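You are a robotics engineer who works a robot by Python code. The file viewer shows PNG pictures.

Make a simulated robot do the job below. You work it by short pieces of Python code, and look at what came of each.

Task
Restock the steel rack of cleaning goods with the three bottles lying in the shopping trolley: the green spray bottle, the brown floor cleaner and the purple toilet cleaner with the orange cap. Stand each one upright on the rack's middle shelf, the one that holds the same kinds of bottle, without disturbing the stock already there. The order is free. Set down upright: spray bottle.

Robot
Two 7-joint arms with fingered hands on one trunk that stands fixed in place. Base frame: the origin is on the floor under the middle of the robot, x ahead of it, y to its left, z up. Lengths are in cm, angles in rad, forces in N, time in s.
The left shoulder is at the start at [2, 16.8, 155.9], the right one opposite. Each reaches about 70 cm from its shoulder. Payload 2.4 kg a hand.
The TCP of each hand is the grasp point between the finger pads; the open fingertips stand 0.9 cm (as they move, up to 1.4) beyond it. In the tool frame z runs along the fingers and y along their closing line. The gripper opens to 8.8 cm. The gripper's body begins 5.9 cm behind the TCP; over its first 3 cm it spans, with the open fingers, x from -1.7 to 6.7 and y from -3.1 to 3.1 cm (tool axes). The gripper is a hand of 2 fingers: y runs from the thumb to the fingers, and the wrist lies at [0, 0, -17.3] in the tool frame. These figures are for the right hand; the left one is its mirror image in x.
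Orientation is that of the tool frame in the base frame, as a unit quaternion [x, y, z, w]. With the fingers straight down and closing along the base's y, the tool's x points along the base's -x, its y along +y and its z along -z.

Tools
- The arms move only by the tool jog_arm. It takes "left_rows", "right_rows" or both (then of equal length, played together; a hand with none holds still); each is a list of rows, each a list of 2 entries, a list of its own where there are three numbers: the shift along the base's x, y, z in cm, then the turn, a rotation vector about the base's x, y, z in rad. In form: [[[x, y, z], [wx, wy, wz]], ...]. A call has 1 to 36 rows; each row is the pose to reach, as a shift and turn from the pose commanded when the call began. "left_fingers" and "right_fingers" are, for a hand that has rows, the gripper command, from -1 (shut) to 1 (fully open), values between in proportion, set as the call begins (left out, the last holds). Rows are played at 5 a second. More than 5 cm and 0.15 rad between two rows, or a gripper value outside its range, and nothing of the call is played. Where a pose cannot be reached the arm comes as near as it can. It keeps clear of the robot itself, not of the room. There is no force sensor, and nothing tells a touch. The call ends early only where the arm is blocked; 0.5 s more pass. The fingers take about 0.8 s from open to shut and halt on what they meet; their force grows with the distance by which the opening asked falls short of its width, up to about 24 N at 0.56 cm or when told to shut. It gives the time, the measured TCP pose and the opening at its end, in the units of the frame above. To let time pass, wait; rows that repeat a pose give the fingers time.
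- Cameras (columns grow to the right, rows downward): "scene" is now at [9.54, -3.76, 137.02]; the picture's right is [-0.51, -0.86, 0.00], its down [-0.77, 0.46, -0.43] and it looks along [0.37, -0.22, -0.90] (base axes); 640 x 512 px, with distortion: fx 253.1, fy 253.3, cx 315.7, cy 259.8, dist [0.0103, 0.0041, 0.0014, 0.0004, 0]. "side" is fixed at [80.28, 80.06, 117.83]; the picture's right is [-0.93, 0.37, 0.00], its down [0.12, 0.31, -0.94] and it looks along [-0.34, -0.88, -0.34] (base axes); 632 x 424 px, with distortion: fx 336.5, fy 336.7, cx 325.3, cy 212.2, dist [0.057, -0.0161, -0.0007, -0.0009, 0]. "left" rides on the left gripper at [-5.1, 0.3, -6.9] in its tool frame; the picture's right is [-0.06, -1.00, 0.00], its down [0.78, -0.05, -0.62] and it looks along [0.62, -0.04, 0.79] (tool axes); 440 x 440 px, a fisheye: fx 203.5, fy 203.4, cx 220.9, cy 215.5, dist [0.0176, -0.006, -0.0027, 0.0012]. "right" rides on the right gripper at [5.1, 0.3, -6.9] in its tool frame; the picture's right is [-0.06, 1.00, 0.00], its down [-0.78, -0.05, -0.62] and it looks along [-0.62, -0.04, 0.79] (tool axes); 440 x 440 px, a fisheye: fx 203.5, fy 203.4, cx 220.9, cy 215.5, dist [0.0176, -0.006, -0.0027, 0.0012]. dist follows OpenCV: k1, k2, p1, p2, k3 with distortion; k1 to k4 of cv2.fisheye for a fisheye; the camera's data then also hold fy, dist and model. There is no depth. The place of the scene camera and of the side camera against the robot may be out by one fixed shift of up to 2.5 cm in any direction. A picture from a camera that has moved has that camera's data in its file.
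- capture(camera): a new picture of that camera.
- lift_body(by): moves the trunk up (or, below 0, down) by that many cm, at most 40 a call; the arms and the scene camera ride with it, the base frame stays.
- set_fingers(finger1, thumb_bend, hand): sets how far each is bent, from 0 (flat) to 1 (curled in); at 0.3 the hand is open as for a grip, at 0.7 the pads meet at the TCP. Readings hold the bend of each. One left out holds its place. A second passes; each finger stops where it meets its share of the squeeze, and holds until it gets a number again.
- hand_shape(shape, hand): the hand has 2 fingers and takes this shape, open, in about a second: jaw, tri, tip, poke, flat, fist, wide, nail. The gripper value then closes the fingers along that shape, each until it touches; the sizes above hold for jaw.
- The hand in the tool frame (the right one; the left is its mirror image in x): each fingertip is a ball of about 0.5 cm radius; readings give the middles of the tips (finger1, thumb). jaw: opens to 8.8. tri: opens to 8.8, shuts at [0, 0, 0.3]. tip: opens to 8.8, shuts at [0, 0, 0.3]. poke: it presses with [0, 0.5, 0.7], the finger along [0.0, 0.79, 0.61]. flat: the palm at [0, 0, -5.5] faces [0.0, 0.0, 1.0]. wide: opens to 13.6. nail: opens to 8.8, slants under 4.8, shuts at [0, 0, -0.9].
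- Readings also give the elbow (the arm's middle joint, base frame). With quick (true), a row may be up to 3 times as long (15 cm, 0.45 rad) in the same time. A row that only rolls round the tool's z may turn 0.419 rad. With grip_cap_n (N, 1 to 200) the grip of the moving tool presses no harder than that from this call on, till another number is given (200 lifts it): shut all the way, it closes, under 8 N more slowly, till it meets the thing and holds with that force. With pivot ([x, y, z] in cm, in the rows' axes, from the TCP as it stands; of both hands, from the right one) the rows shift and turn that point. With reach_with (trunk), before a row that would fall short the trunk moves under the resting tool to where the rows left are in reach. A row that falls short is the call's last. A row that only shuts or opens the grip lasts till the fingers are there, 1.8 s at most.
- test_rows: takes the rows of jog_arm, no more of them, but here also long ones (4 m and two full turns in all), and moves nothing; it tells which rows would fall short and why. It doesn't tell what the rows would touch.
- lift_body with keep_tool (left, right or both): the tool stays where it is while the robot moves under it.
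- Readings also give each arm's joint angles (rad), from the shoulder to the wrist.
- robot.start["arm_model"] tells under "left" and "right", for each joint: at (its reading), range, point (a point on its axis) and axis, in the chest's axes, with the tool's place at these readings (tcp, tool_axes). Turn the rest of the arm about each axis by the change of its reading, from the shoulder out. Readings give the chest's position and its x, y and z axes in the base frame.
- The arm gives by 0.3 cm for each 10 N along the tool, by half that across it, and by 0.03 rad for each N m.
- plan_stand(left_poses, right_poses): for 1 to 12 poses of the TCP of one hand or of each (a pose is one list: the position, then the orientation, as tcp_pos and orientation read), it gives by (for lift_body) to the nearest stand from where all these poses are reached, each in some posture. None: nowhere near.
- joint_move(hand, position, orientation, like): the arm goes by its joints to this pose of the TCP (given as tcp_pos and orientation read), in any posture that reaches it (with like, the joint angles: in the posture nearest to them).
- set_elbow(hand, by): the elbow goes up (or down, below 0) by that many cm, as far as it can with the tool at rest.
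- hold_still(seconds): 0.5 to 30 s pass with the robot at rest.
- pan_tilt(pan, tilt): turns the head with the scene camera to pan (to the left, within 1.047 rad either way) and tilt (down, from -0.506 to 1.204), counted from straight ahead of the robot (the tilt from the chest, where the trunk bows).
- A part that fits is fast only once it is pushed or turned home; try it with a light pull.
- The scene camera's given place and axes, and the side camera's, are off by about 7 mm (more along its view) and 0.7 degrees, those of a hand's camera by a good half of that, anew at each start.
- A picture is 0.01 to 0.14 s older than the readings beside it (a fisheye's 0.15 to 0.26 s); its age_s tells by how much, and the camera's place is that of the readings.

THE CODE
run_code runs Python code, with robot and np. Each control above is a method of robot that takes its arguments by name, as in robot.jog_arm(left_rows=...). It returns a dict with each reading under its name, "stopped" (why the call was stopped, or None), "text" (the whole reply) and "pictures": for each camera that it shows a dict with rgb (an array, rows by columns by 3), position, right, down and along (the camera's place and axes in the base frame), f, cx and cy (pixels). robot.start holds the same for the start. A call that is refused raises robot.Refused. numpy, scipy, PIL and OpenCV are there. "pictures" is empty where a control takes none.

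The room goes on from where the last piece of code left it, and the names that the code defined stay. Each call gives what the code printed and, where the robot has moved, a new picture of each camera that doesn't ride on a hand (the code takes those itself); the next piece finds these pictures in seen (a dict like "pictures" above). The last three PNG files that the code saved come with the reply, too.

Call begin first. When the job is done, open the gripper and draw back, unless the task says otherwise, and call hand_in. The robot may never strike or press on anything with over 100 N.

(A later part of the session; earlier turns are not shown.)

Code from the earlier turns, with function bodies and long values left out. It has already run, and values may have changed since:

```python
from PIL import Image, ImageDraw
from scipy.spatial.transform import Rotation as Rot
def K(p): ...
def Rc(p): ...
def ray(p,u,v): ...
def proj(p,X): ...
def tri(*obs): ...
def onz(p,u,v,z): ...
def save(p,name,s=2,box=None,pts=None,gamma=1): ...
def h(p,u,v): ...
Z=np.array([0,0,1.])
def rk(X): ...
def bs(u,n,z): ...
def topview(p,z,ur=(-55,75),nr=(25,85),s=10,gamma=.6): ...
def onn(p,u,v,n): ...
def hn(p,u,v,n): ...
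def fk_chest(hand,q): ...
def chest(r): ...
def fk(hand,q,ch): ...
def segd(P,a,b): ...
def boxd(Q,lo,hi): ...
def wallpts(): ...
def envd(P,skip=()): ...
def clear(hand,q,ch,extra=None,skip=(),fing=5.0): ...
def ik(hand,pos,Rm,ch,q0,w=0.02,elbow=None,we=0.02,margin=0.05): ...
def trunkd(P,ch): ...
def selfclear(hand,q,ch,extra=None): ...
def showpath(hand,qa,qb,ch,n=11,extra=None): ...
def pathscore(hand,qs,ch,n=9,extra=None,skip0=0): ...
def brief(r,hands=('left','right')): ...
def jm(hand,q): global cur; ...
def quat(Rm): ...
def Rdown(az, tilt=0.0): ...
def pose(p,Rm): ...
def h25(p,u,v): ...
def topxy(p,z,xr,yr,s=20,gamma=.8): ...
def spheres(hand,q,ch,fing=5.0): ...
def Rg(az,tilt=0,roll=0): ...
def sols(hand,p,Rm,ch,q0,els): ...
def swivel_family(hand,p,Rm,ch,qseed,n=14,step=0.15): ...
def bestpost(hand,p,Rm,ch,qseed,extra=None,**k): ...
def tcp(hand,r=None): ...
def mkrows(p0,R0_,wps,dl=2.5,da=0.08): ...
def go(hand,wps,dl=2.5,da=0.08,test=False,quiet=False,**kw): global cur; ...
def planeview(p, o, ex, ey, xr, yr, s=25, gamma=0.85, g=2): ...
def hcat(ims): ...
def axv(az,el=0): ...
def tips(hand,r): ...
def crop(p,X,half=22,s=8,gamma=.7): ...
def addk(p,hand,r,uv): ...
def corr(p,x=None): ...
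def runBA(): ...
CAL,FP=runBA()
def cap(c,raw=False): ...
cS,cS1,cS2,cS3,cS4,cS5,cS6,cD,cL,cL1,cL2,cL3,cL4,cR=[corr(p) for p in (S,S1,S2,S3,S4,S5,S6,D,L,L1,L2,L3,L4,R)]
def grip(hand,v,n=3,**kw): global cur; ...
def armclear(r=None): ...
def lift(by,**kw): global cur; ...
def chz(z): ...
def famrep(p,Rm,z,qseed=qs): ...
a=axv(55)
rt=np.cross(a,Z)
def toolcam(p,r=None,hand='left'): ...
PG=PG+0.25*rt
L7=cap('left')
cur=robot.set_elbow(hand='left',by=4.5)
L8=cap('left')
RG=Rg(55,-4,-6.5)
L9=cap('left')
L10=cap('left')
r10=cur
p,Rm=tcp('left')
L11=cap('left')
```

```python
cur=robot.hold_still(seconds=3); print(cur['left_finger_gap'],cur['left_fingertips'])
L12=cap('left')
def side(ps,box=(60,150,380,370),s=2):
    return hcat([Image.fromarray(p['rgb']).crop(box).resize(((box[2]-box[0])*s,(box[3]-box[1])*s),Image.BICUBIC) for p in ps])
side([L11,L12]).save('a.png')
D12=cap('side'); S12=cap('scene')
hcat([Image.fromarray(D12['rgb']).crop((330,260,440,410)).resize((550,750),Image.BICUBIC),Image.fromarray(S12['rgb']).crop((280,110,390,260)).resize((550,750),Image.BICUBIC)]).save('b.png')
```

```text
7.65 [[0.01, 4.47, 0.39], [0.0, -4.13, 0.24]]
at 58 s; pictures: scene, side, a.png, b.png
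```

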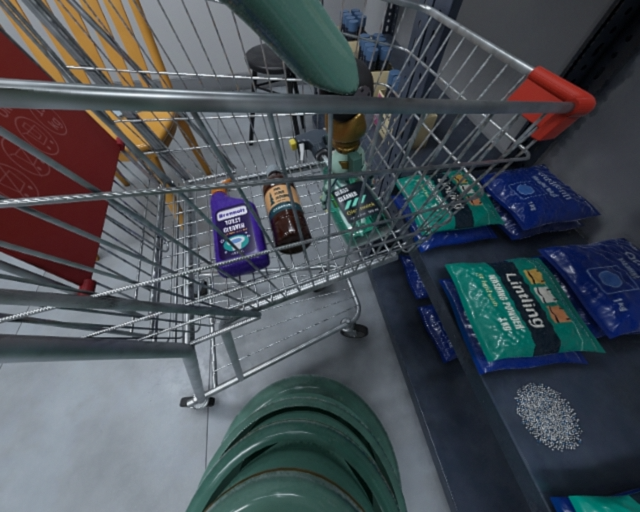

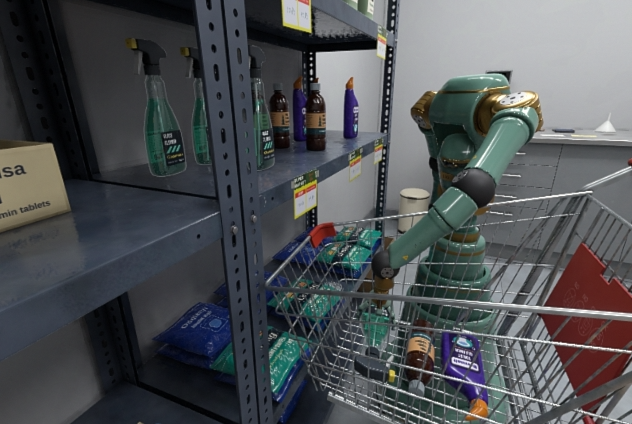

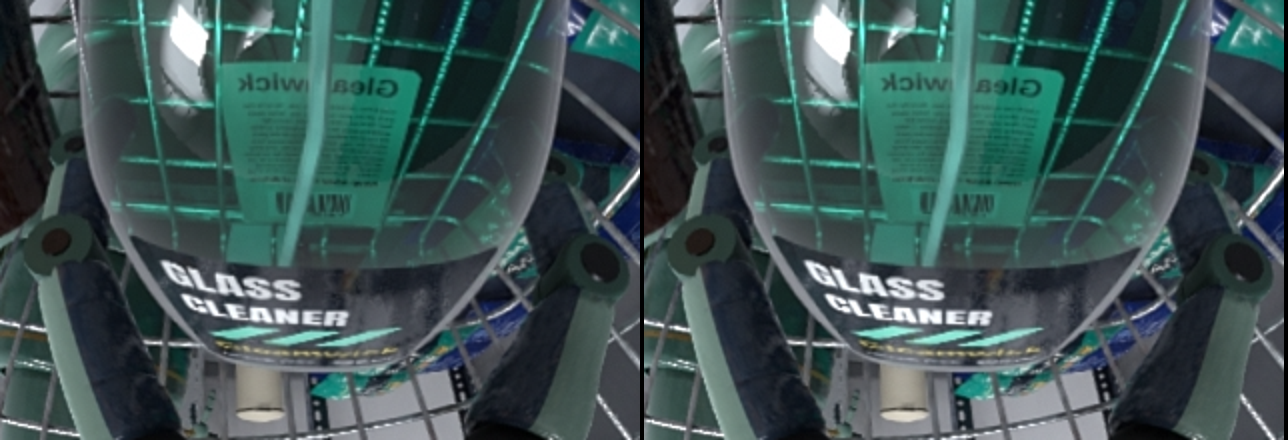

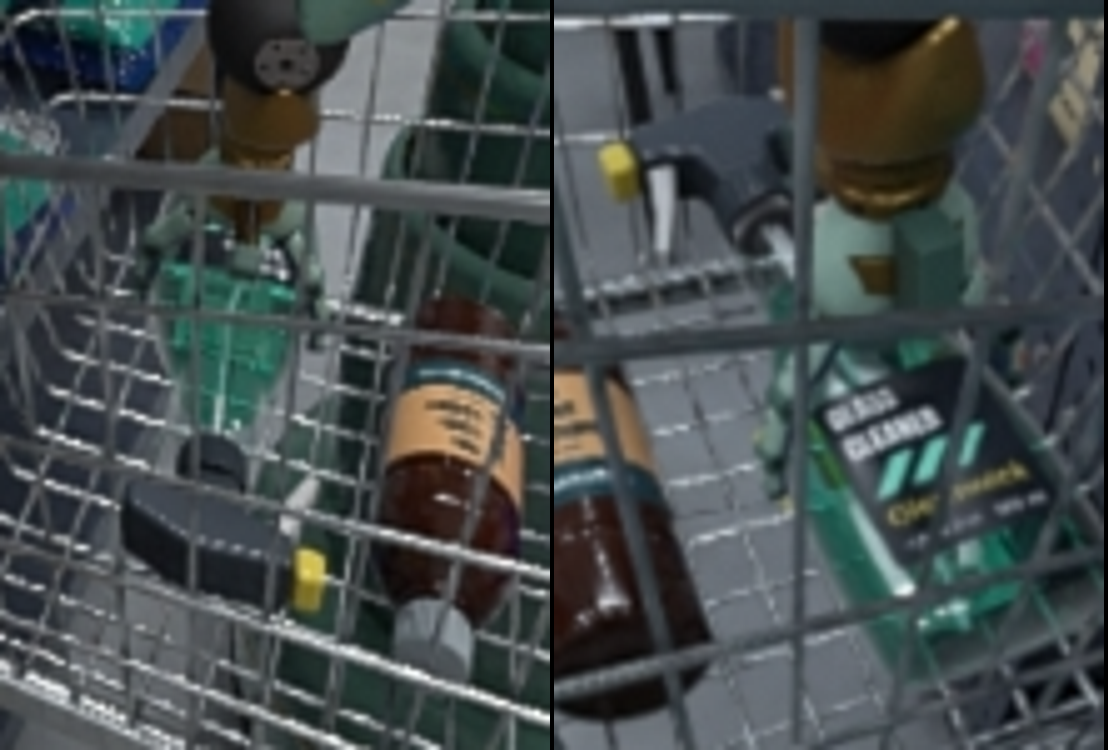

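```python
X,e=tri((D12,391.6,375.6),(S12,292.8,143.6)); print(X,e); p,Rm=tcp('left'); print('nozzle in tool',Rm.T@(X-p),'at grasp',tcp('left',r10)[1].T@(FP['nozzle']-tcp('left',r10)[0]))
lift(8); robot.hold_still(seconds=.5); L13=cap('left'); side([L12,L13]).save('a.png')
```

```text
[48.21 35.87 65.45] [0.01, 0.01]
nozzle in tool [-16.84   4.84  -2.86] at grasp [-17.23   4.66  -1.64]
t 59.8 stopped None chest [1.35, -0.02, 121.26] pitch 0.049 [-44.1, 40.9]
  left [42.44, 18.99, 71.91] [-0.457, 0.887, -0.065, -0.005] gap 7.63 q [0.726, 0.429, -1.033, 0.817, 1.025, -1.014, 2.793] el [20.25, 26.1, 102.11] (6.9, 'trolley', 'box')
   arm-trolley 8.3 right [-20.09, -38.23, 61.31] (17.1, 'postR', 'box')
at 60 s; pictures: scene, side, a.png
```

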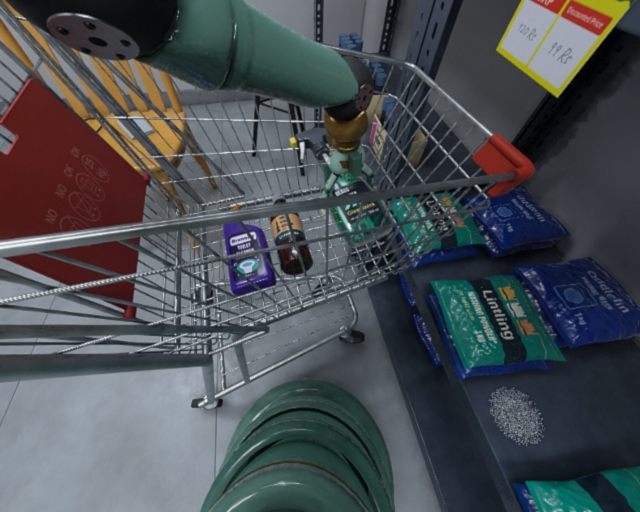

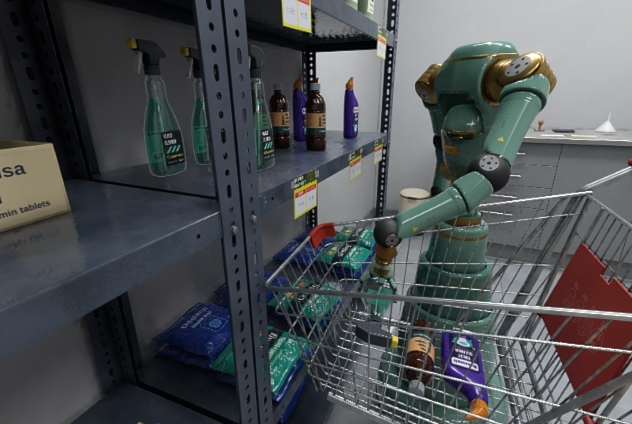

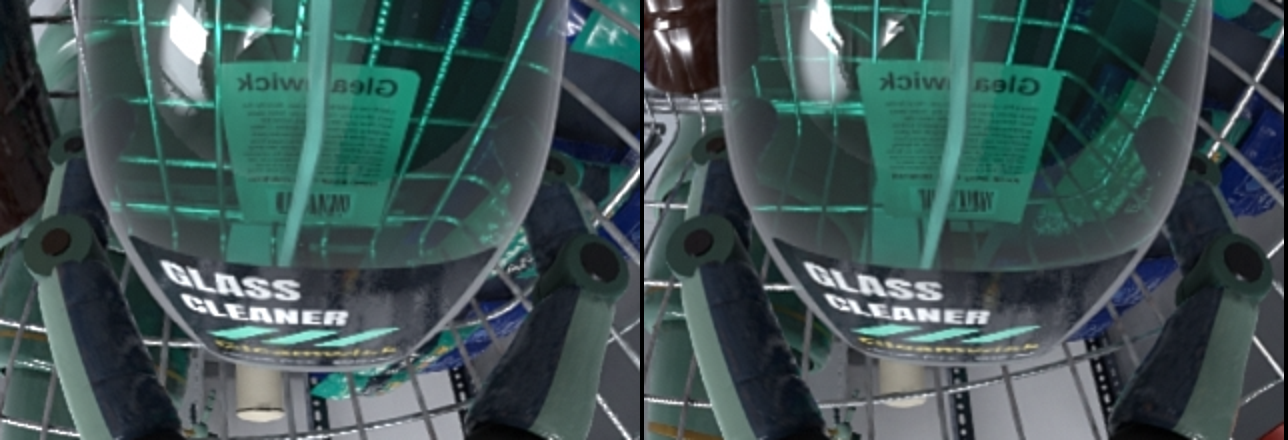

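```python
lift(16)
def objsph(prof,tilt=8):
    # prof: (s along axis from TCP toward cap, lateral y, radius)
    t=np.radians(tilt); ax=np.array([-np.cos(t),0,-np.sin(t)])
    return np.array([np.r_[ax*s+[0,y,-0.3],r] for s,y,r in prof])
SPR=objsph([(-7.3,1.8,2.8),(-7.3,-1.8,2.8),(-3,1.8,2.8),(-3,-1.8,2.8),(2,0,3.5),(7,0,2.3),(12,0,1.8),(16.8,0,1.6),(17,4.4,1),(16.5,-2,1.5),(12.5,4.5,.6)])
def sim(hand,wps,extra=None,r=None,ch=None,q=None,every=3,skip=(),dl=2.5,da=.08):
    r=r or cur; ch=ch or chest(r); q=np.array(r[hand+'_joint angles']) if q is None else np.array(q)
    _,_,p0,R0_=fk(hand,q,ch); rows=mkrows(p0,R0_,wps,dl,da); worst=(99,)
    for i,(d,w) in enumerate(rows):
        p=p0+d; Rm=Rot.from_rotvec(w).as_matrix()@R0_; q,err=ik(hand,p,Rm,ch,q,w=.02)
        c=clear(hand,q,ch,extra,skip); worst=min(worst,c)
        if i%every==0 or i==len(rows)-1 or err>.1: print(i,p,'q',q,'el',fk(hand,q,ch)[0][3],c,selfclear(hand,q,ch,extra),'ERR %.2f'%err if err>.1 else '')
    print('rows',len(rows),'worst',worst); return q
W1=[([43,22,98],Rg(40,10,0)),([46,20,108],Rg(15,50,0)),([48,14,113],Rg(-15,82,0))]
q=sim('left',W1,SPR)
q=sim('left',[(bs(31,27,112),Rg(-45.5,82,0)),(bs(31,42,111.5),None),(bs(33,46,110.5),None)],SPR,q=q,skip=('mid',))
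```

```text
t 62.8 stopped None chest [0.49, -0.1, 137.16] pitch 0.012 [-60.1, 24.9]
  left [42.49, 18.94, 88.02] [-0.457, 0.887, -0.065, -0.005] gap 7.59 q [0.579, 0.229, -0.4, 0.723, 0.546, -1.166, 2.564] el [18.6, 21.9, 116.08] (11.0, 'trolley', 'box')
   arm-trolley 18.5 right [-19.97, -38.15, 77.37] (17.0, 'upper', 'upper')
0 [42.29 19.43 90.25] q [ 0.54  0.27 -0.42  0.89  0.51 -1.26  2.59] el [ 17.55  22.77 115.81] (5.6, 'trolley', 'obj') 8.4 
3 [42.82 21.36 96.06] q [ 0.52  0.39 -0.48  1.22  0.45 -1.46  2.6 ] el [ 16.5   25.56 116.07] (9.2, 'trolley', 'obj') 9.7 
6 [43.55 21.64 99.82] q [ 0.48  0.46 -0.52  1.44  0.37 -1.49  2.59] el [ 15.47  27.29 116.2 ] (11.5, 'trolley', 'obj') 10.4 
9 [ 44.36  21.09 102.55] q [ 0.44  0.51 -0.56  1.61  0.26 -1.43  2.59] el [ 14.33  28.54 116.17] (13.1, 'trolley', 'obj') 10.8 
12 [ 45.18  20.55 105.27] q [ 0.41  0.56 -0.6   1.74  0.14 -1.34  2.58] el [ 13.41  29.7  116.35] (12.8, 'postL', 'obj') 11.3 
15 [ 46.  20. 108.] q [ 0.39  0.61 -0.63  1.83  0.01 -1.24  2.57] el [ 12.65  30.79 116.67] (13.0, 'tagU1', 'obj') 11.8 
18 [ 46.6  18.2 109.5] q [ 0.35  0.65 -0.65  1.87 -0.08 -1.02  2.58] el [ 11.48  31.65 116.71] (10.7, 'tagU1', 'obj') 12.1 
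21 [ 47.2  16.4 111. ] q [ 0.31  0.67 -0.65  1.87 -0.19 -0.77  2.6 ] el [ 10.63  32.08 116.66] (9.7, 'tagU1', 'obj') 12.2 
24 [ 47.8  14.6 112.5] q [ 0.28  0.66 -0.62  1.82 -0.32 -0.5   2.62] el [ 10.1   31.79 116.23] (9.5, 'tagU1', 'obj') 12.0 
25 [ 48.  14. 113.] q [ 0.27  0.64 -0.6   1.8  -0.37 -0.41  2.63] el [  9.99  31.46 115.95] (9.6, 'tagU1', 'obj') 11.7 
rows 26 worst (5.6, 'trolley', 'obj')
0 [ 47.01  12.35 112.86] q [ 0.27  0.66 -0.64  1.82 -0.35 -0.37  2.62] el [  9.92  31.89 116.23] (9.3, 'tagU1', 'obj') 12.0 
3 [ 44.02   7.41 112.43] q [ 0.32  0.71 -0.79  1.86 -0.29 -0.25  2.6 ] el [ 10.5   32.78 117.16] (8.3, 'tagM', 'obj') 12.6 
6 [ 41.04   2.47 112.  ] q [ 0.43  0.73 -0.98  1.87 -0.24 -0.13  2.58] el [ 12.24  32.98 118.16] (7.2, 'tagM', 'obj') 13.0 
9 [ 45.54  -2.11 111.79] q [ 0.61  0.54 -1.08  1.64 -0.21 -0.14  2.57] el [ 16.79  28.47 117.79] (2.3, 'tagM', 'obj') 11.4 
12 [ 50.05  -6.7  111.57] q [ 0.74  0.33 -1.12  1.33 -0.2  -0.08  2.57] el [ 20.48  22.93 118.34] (2.5, 'tagM', 'obj') 9.4 
15 [ 55.78  -9.68 110.5 ] q [ 0.88  0.04 -1.09  0.76 -0.21  0.18  2.54] el [ 23.55  15.22 120.71] (0.7, 'spray1', 'f') 6.8 
rows 16 worst (0.7, 'spray1', 'f')
at 63 s; pictures: scene, side
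```

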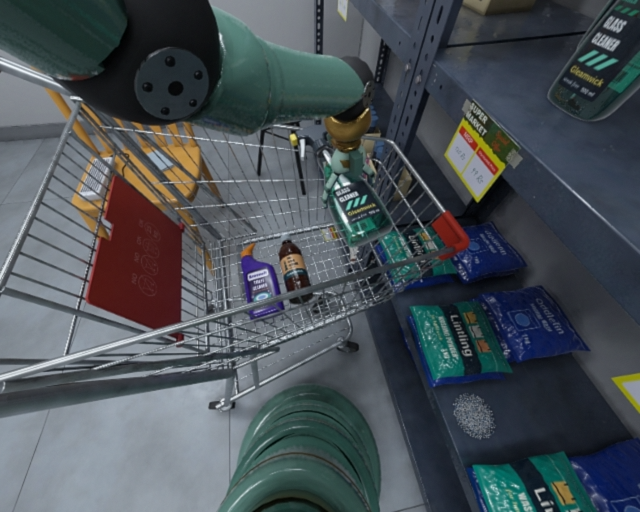

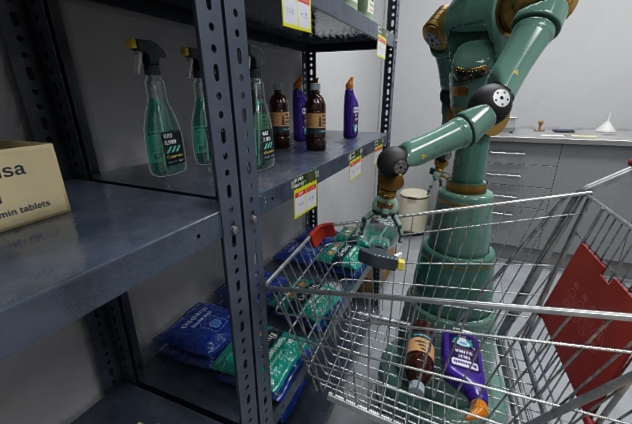

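```python
go('left',W1,dl=2,da=.065,test=True)
go('left',W1,dl=2,da=.065)
robot.pan_tilt(pan=0.15,tilt=0.3)
cur=robot.hold_still(seconds=.5); r14=cur
L14=cap('left'); S14=cap('scene'); D14=cap('side'); side([L13,L14]).save('a.png'); save(S14,'b.png',2,gamma=.7); save(D14,'c.png',4,box=(260,0,480,230),gamma=.7)
```

```text
31 every row is in reach
left fingertips at the last pose, as now bent (base frame): [[49.4, 18.4, 113.0], [47.2, 10.0, 113.0]]
t 69.5 stopped None chest [0.44, -0.07, 137.13] pitch 0.012 [-60.0, 25.0]
  left [47.96, 13.97, 113.07] [0.098, 0.748, -0.087, 0.651] gap 7.55 q [0.246, 0.632, -0.574, 1.827, -0.351, -0.417, 2.59] el [9.7, 31.53, 115.48] (15.5, 'tagM', 'f')
   err [-0.04 -0.03  0.07] [-0.16 -0.05 -0.06]
at 71 s; pictures: scene, side, a.png, b.png, c.png
```

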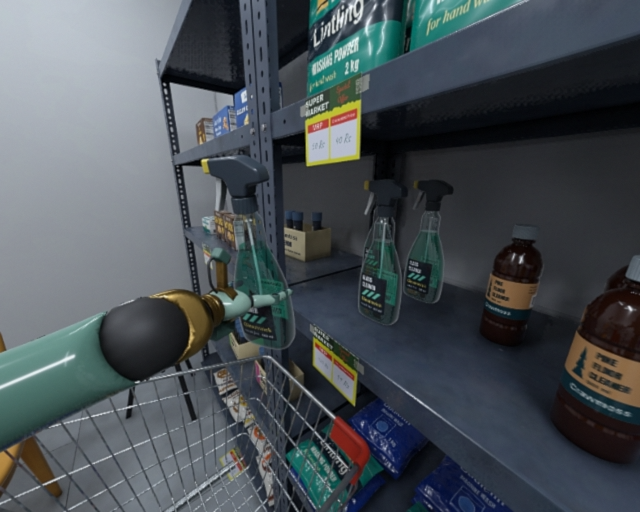

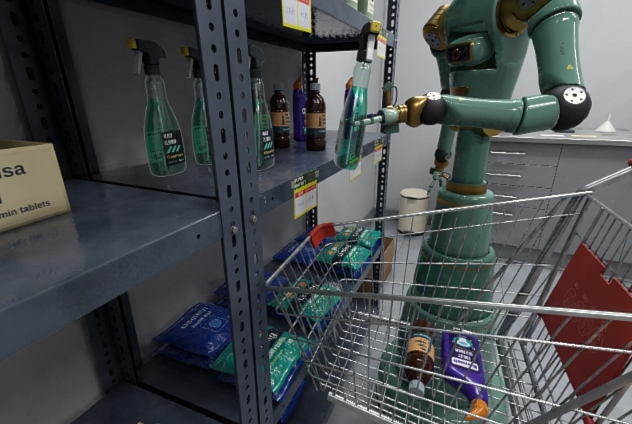

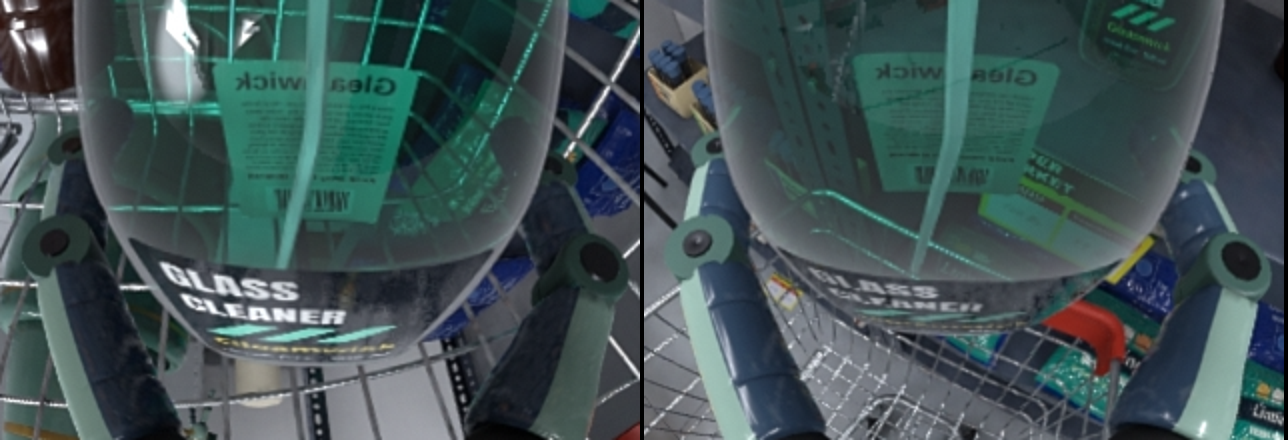

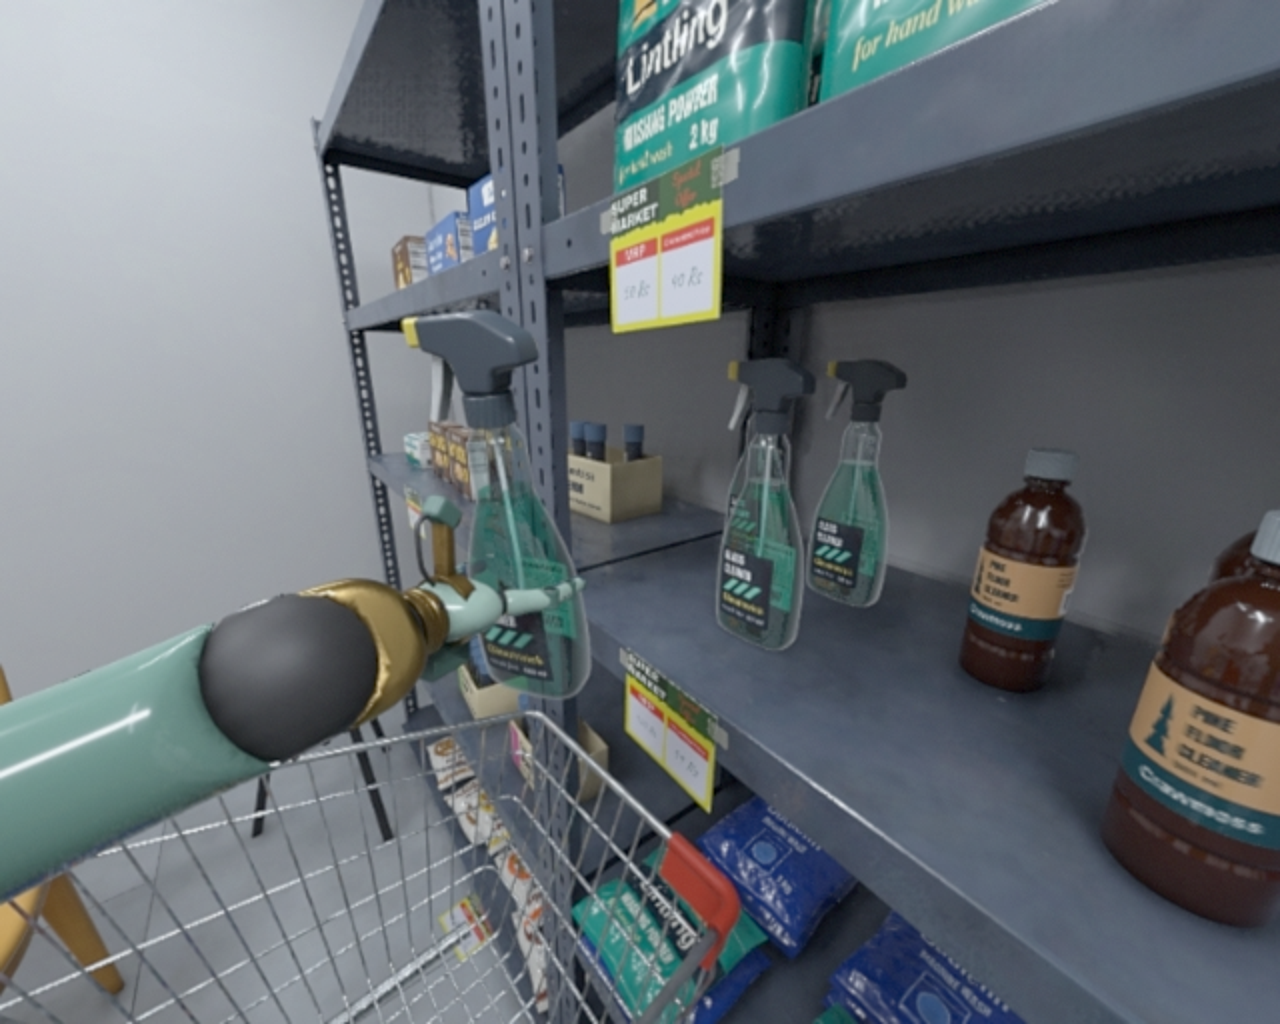

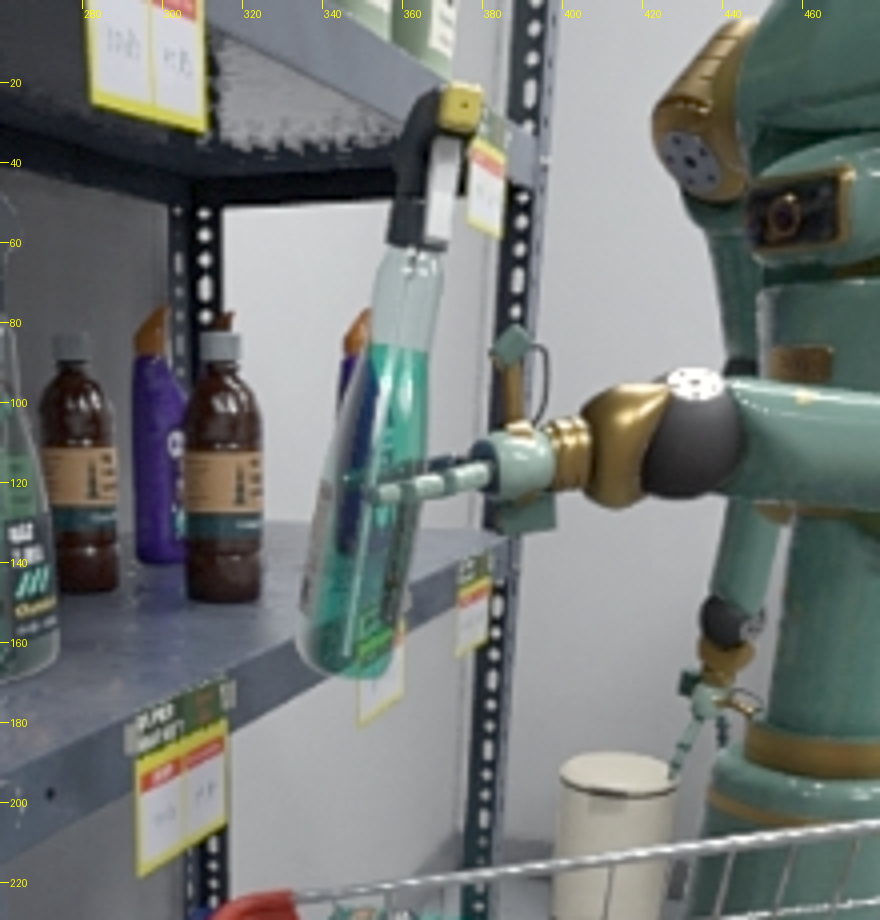

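```python
def vview(p,o,xr=(-9,9),yr=(-14,22),s=24,gamma=.7,g=2):
    d=np.array(o)-p['position']; d[2]=0; d/=np.linalg.norm(d); ex=np.cross(d,Z); print('right dir',ex)
    return planeview(p,o,ex,Z,xr,yr,s=s,gamma=gamma,g=g)
p,Rm=tcp('left')
hcat([vview(S14,p),vview(D14,p)]).save('a.png')
C,e=tri(h(S14,490,410),(D14,363.2,55)); B,e2=tri(h(S14,540,682),(D14,346.3,163.3)); print(C,e,B,e2,(C-B)/np.linalg.norm(C-B),np.linalg.norm(C-B))
Nz,e=tri(h(S14,409,332),(D14,374.5,26.5)); print(Nz,e,Rm.T@(Nz-p),Rm.T@(C-p),Rm.T@(B-p))
```

```text
right dir [ 0.36 -0.93  0.  ]
right dir [-0.9   0.43  0.  ]
[ 46.21  15.11 125.58] [0.12, 0.12] [ 48.45  13.53 104.14] [0.2, 0.2] [-0.1   0.07  0.99] 21.61045487139373
[ 46.76  20.25 129.96] [0.21, 0.21] [-16.39   5.6   -5.09] [-12.14   0.51  -3.7 ] [ 8.73 -0.36  1.86]
at 71 s; pictures: a.png
```

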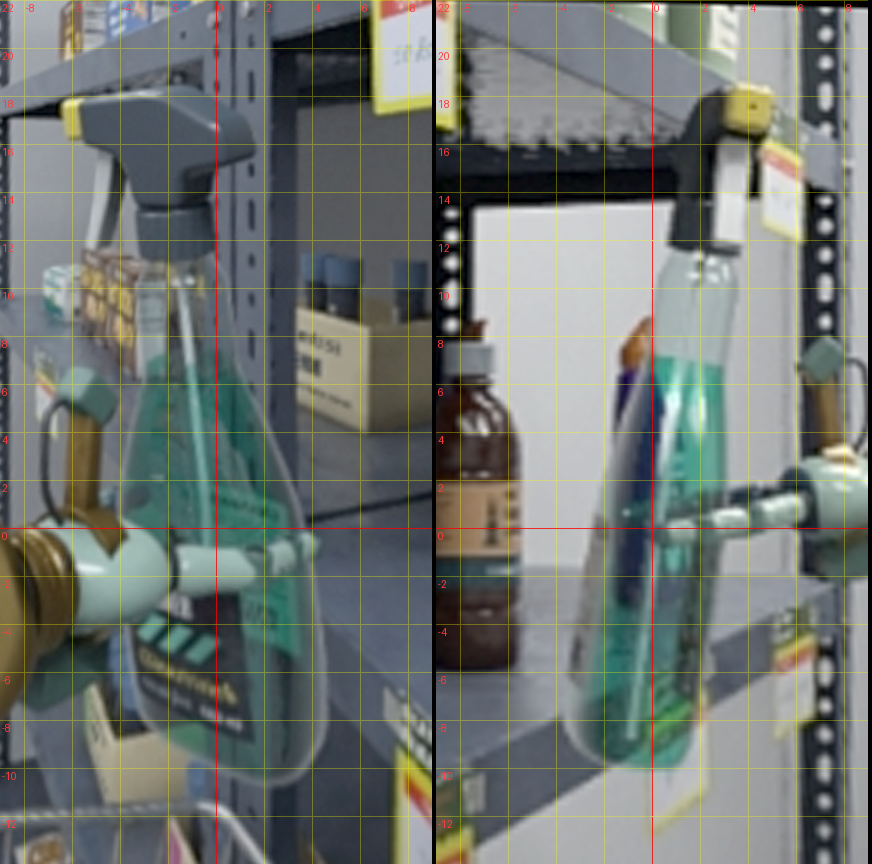

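```python
def align(Rm,axw):
    axw=np.array(axw,float); axw/=np.linalg.norm(axw); v=np.cross(axw,Z); s=np.linalg.norm(v)
    return Rot.from_rotvec(v/max(s,1e-9)*np.arcsin(s)).as_matrix()@Rm
def setaz(Rm,az):
    y=Rm[:,1]; cur_az=np.degrees(np.arctan2(y[1],y[0]))-90
    return Rot.from_rotvec(Z*np.radians(az-cur_az)).as_matrix()@Rm
p,Rm=tcp('left'); RU=setaz(align(Rm,[-0.11,0.07,0.99]),-44); print(RU)
SPR=objsph([(-6.9,1.8,2.8),(-6.9,-1.8,2.8),(-3,1.8,2.8),(-3,-1.8,2.8),(2,0,3.5),(7,0,2.3),(12,0.5,1.8),(17,0.7,1.6),(17.3,5,1),(16.8,-1.5,1.5),(12.5,5,.6)],tilt=15)
W=[(bs(31,27,112),RU)]; sim('left',W,SPR)
go('left',W,dl=1.5,da=.05)
robot.pan_tilt(pan=-0.35,tilt=0.3)
cur=robot.hold_still(seconds=.5); r15=cur
L15=cap('left'); S15=cap('scene'); D15=cap('side'); side([L14,L15]).save('a.png'); save(S15,'b.png',2,gamma=.7)
p,Rm=tcp('left'); hcat([vview(S15,p),vview(D15,p)]).save('c.png')
```

```text
[[-0.16  0.69  0.7 ]
 [ 0.21  0.72 -0.66]
 [-0.96  0.04 -0.26]]
0 [ 46.64  12.16 113.14] q [ 0.27  0.67 -0.64  1.85 -0.31 -0.41  2.57] el [  9.79  31.97 116.21] (9.3, 'tagM', 'obj') 12.0 
3 [ 43.84   7.32 112.57] q [ 0.38  0.75 -0.85  1.91 -0.17 -0.36  2.51] el [ 11.27  33.41 118.  ] (8.3, 'tagM', 'obj') 13.1 
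6 [ 41.04   2.47 112.  ] q [ 0.55  0.78 -1.1   1.94 -0.02 -0.32  2.43] el [ 13.9  33.8 119.9] (7.4, 'tagM', 'obj') 13.8 
rows 7 worst (7.4, 'tagM', 'obj')
t 74.1 stopped None chest [0.45, -0.1, 137.13] pitch 0.012 [-60.0, 25.0]
  left [41.0, 2.45, 112.03] [0.309, 0.732, -0.216, 0.567] gap 7.47 q [0.524, 0.771, -1.065, 1.955, 0.012, -0.332, 2.368] el [13.79, 33.74, 119.54] (13.8, 'tagM', 'f')
   err [-0.04 -0.02  0.03] [-0.02  0.1  -0.27]
right dir [ 0.26 -0.97  0.  ]
right dir [-0.89  0.45  0.  ]
at 76 s; pictures: scene, side, a.png, b.png, c.png
```

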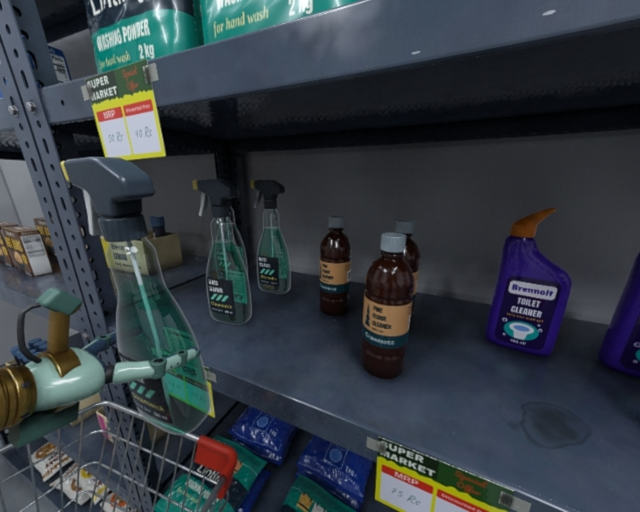

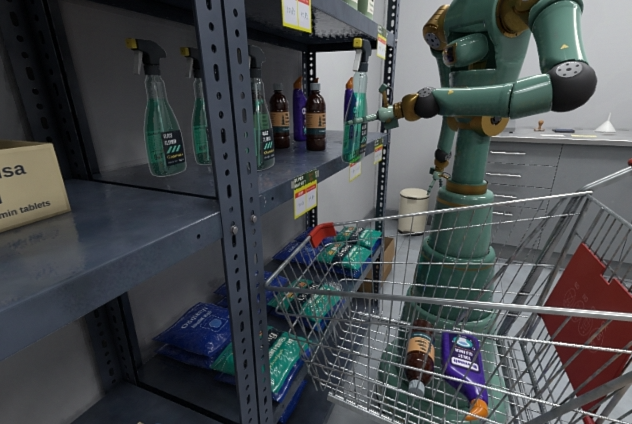

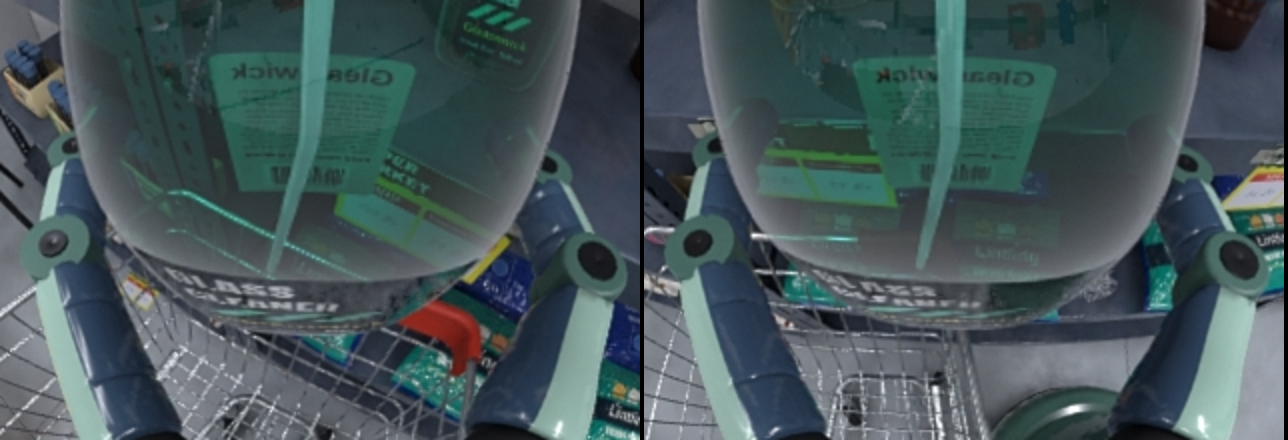

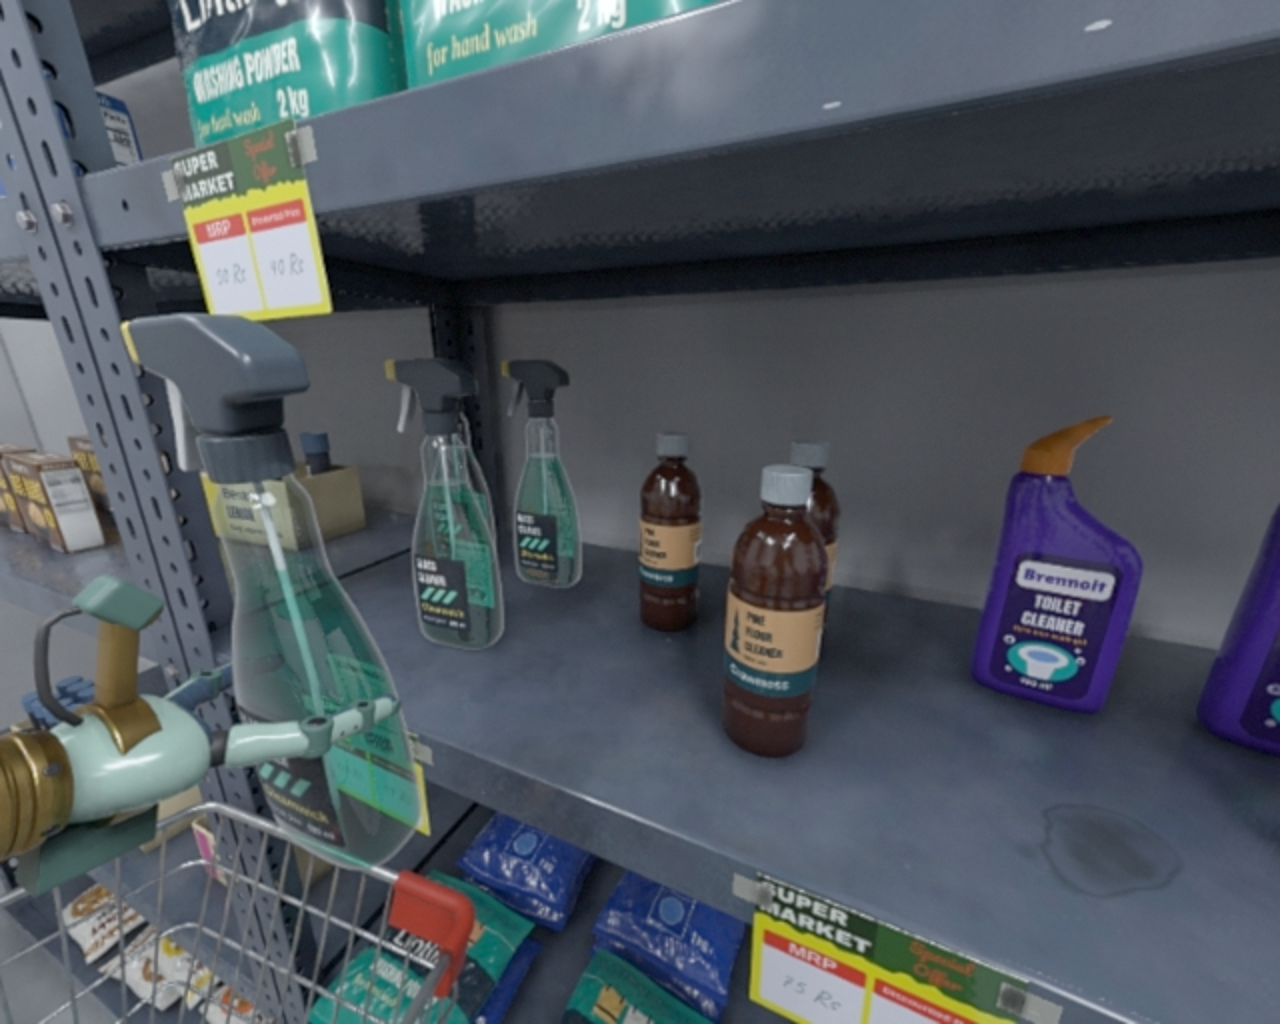

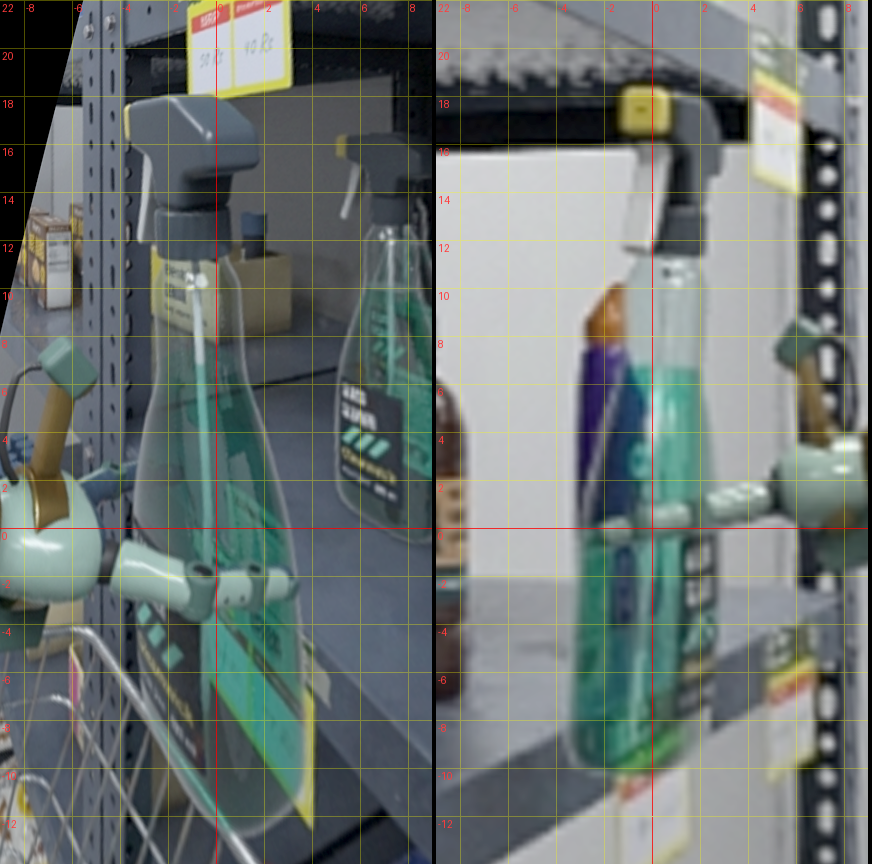

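```python
print('speck',[ (rk(X),e) for X,e in [tri(h(S14,1003,698),h(S15,668,640),h(cS5,468,664),h(cS3,865,615))]])
print('stain',[ (rk(X),e) for X,e in [tri(h(S15,1107,845),h(cS5,753,760),h(cS,851,380),h(cS1,836,824))]])
print('stock nozzle',[ (rk(X),e) for X,e in [tri(h(S14,733,371),h(S15,391,370),h(cS5,60,491))]])
print('stock nozzle2',[ (rk(X),e) for X,e in [tri(h(S14,832,369),h(S15,505,369),h(cD,368,104))]])
print('brown top',[ (rk(X),e) for X,e in [tri(h(S15,787,470),h(cS5,532,568),h(cD,630,167),h(cS,661,80))]])
p,Rm=tcp('left'); RU=setaz(align(Rm,[-0.051,0.043,1]),-44)
go('left',[(bs(31,30,112),RU)],dl=1.5,da=.03)
cur=robot.hold_still(seconds=.5); r16=cur
L16=cap('left'); S16=cap('scene'); D16=cap('side'); side([L15,L16]).save('a.png')
p,Rm=tcp('left'); hcat([vview(S16,p),vview(D16,p)]).save('c.png')
hcat([Image.fromarray(S16['rgb']).crop((60,130,240,250)).resize((900,600),Image.BICUBIC),Image.fromarray(D16['rgb']).crop((310,20,390,140)).resize((400,600),Image.BICUBIC)]).save('b.png')
```

```text
speck [(array([ 22.28,  56.88, 101.75]), [0.75, 0.91, 0.49, 2.12])]
stain [(array([ -8.31,  45.45, 101.98]), [0.06, 0.04, 0.12, 0.12])]
stock nozzle [(array([ 47.16,  47.48, 127.62]), [0.01, 0.01, 0.01])]
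stock nozzle2 [(array([ 47.22,  63.75, 127.53]), [0.18, 0.05, 0.2])]
brown top [(array([ 11.49,  47.63, 121.47]), [0.13, 0.06, 0.16, 0.04])]
t 77.0 stopped None chest [0.48, -0.13, 137.15] pitch 0.012 [-60.0, 25.0]
  left [43.15, 0.45, 111.96] [0.311, 0.75, -0.205, 0.546] gap 7.46 q [0.675, 0.698, -1.175, 1.883, 0.096, -0.419, 2.363] el [16.65, 32.23, 120.32] (12.3, 'tagM', 'f')
   err [ 0.01  0.12 -0.04] [-0.29 -0.4   0.26]
right dir [ 0.18 -0.98  0.  ]
right dir [-0.91  0.42  0.  ]
at 77 s; pictures: scene, side, a.png, c.png, b.png
```

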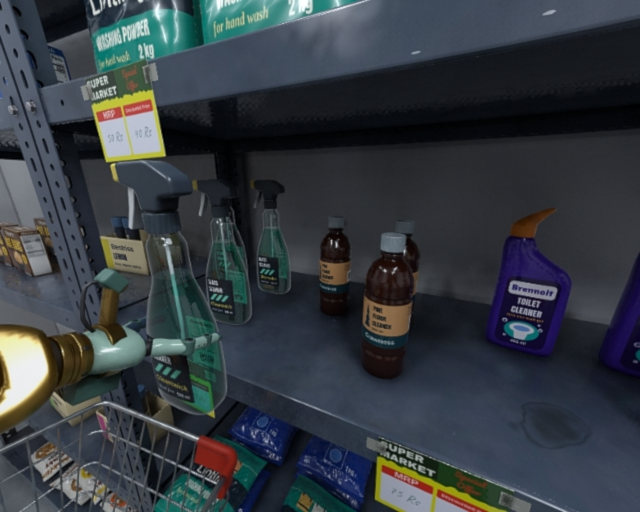

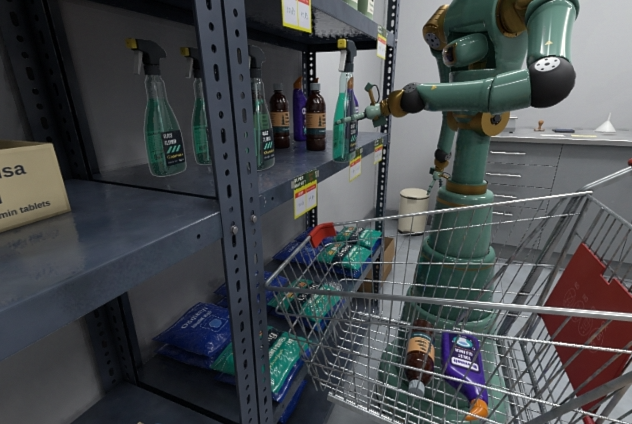

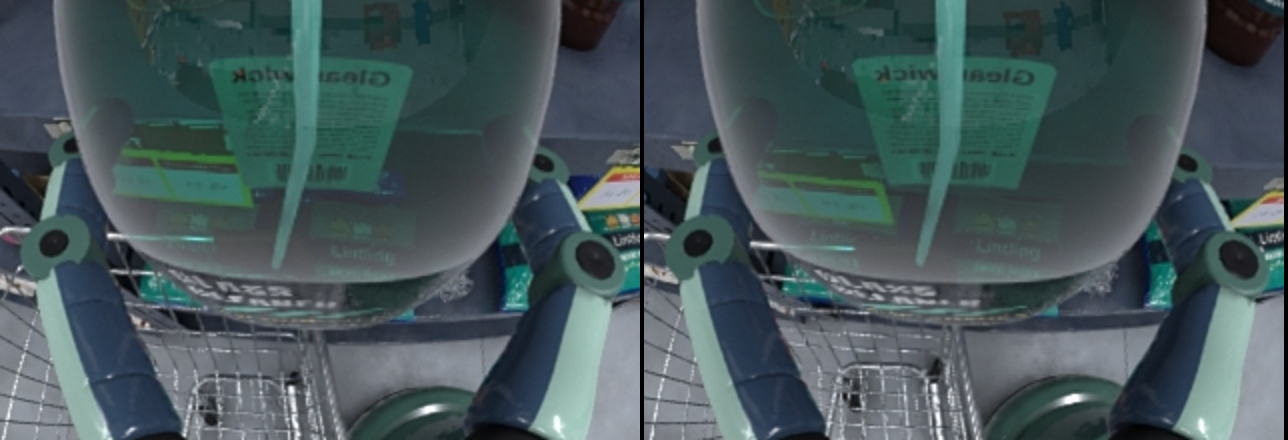

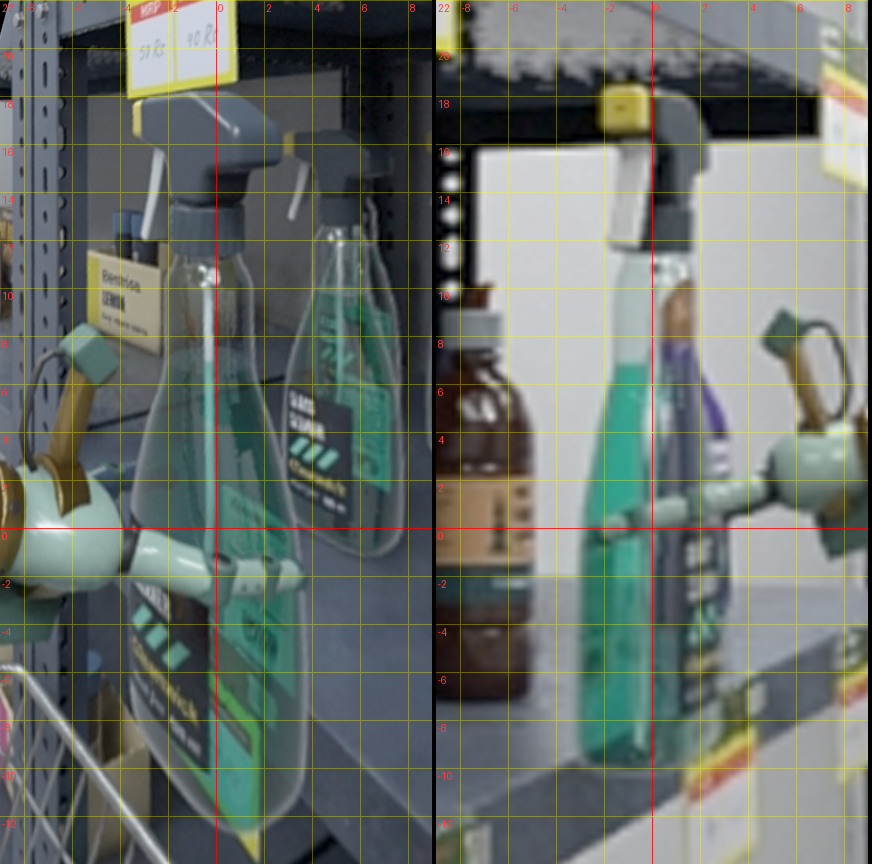

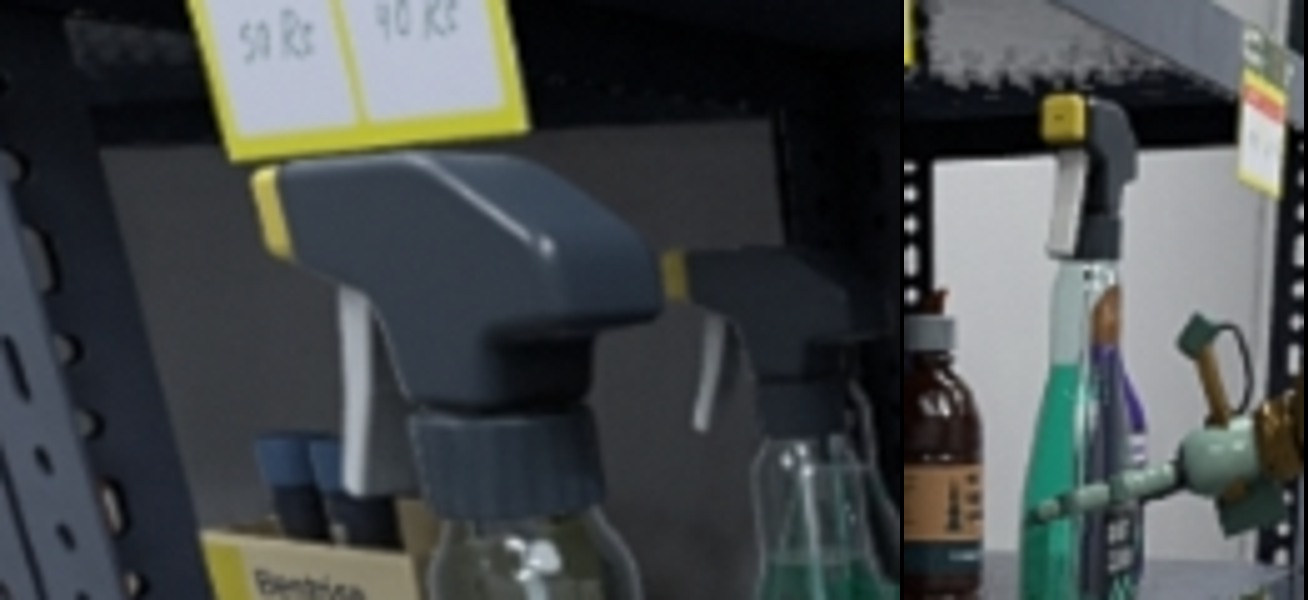

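```python
X,e=tri((S16,113.6,172),(D16,341.2,43.2)); print('our nozzle',rk(X),e,X[2]-tcp('left')[0][2])
X,e=tri((S16,161.5,223),(D16,346.3,67)); print('our collar',rk(X),e, rk(tcp('left')[0]))
print('stock collar',[ (rk(X),e) for X,e in [tri(h(S14,772,423),h(S15,441,423),h(cS5,155,545),h(cD,514,145))]])
print('stock nozzle',[ (rk(X),e) for X,e in [tri((S16,194.6,185),h(S14,733,371),h(cS5,60,491))]])
print('tag ll,lr',[ (rk(X),e) for X,e in [tri(h(S14,614,333),h(S15,212,322),h(cD,566,50),h(cS3,516,343)),tri(h(S14,720,319),h(S15,332,312),h(cD,621,66))]])
SPR=objsph([(-6.9,1.8,2.8),(-6.9,-1.8,2.8),(-3,1.8,2.8),(-3,-1.8,2.8),(2,0,3.5),(7,0,2.3),(12,0.5,1.8),(16.6,0.7,1.6),(17,5,1),(16,-1.5,1.5),(12.5,5,.6)],tilt=18.5)
W=[(bs(31,42,112),RU),(bs(32,46,111.8),RU)]; sim('left',W,SPR,skip=('mid','tagM'),every=1); go('left',W,test=True)
hcat([topview(p,100.7,ur=(0,60),nr=(30,72),s=10) for p in (S15,cS5)]).save('b.png')
```

```text
our nozzle [ 36.45  29.05 128.98] [0.15, 0.15] 17.02366444092503
our collar [ 31.47  29.65 124.36] [0.05, 0.05] [ 31.1   29.93 111.96]
stock collar [(array([ 42.09,  47.66, 123.05]), [0.06, 0.11, 0.22, 0.1])]
stock nozzle [(array([ 47.2 ,  47.48, 127.6 ]), [0.06, 0.04, 0.02])]
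tag ll,lr [(array([ 50.18,  35.59, 130.87]), [0.1, 0.07, 0.11, 0.14]), (array([ 37.78,  35.89, 131.16]), [0.04, 0.1, 0.12])]
0 [ 44.43  -1.54 112.12] q [ 0.73  0.62 -1.2   1.79  0.13 -0.41  2.35] el [ 18.26  30.19 120.28] (3.4, 'tagU1', 'obj') 12.7 
1 [ 46.21  -3.21 112.09] q [ 0.79  0.55 -1.23  1.69  0.15 -0.4   2.34] el [ 19.8   28.33 120.43] (1.7, 'tagU1', 'obj') 12.1 
2 [ 47.99  -4.88 112.06] q [ 0.84  0.47 -1.25  1.58  0.18 -0.38  2.33] el [ 21.24  26.36 120.76] (1.5, 'tagU1', 'obj') 11.5 
3 [ 49.77  -6.56 112.03] q [ 0.89  0.39 -1.28  1.45  0.21 -0.35  2.32] el [ 22.58  24.26 121.27] (2.7, 'tagU1', 'obj') 10.8 
4 [ 51.55  -8.23 112.  ] q [ 0.95  0.3  -1.32  1.31  0.25 -0.3   2.31] el [ 23.82  21.99 122.  ] (4.8, 'tagU1', 'obj') 10.1 
5 [ 53.31  -9.3  111.9 ] q [ 1.    0.23 -1.36  1.17  0.3  -0.24  2.31] el [ 24.84  20.   122.93] (3.0, 'spray1', 'f') 9.6 
6 [ 55.07 -10.38 111.8 ] q [ 1.06  0.14 -1.43  1.    0.36 -0.16  2.32] el [ 25.78  17.67 124.13] (1.7, 'spray1', 'f') 8.9 
rows 7 worst (1.5, 'tagU1', 'obj')
7 every row is in reach
left fingertips at the last pose, as now bent (base frame): [[58.6, -7.4, 111.8], [52.7, -13.5, 111.5]]
at 77 s; pictures: scene, side, b.png
```

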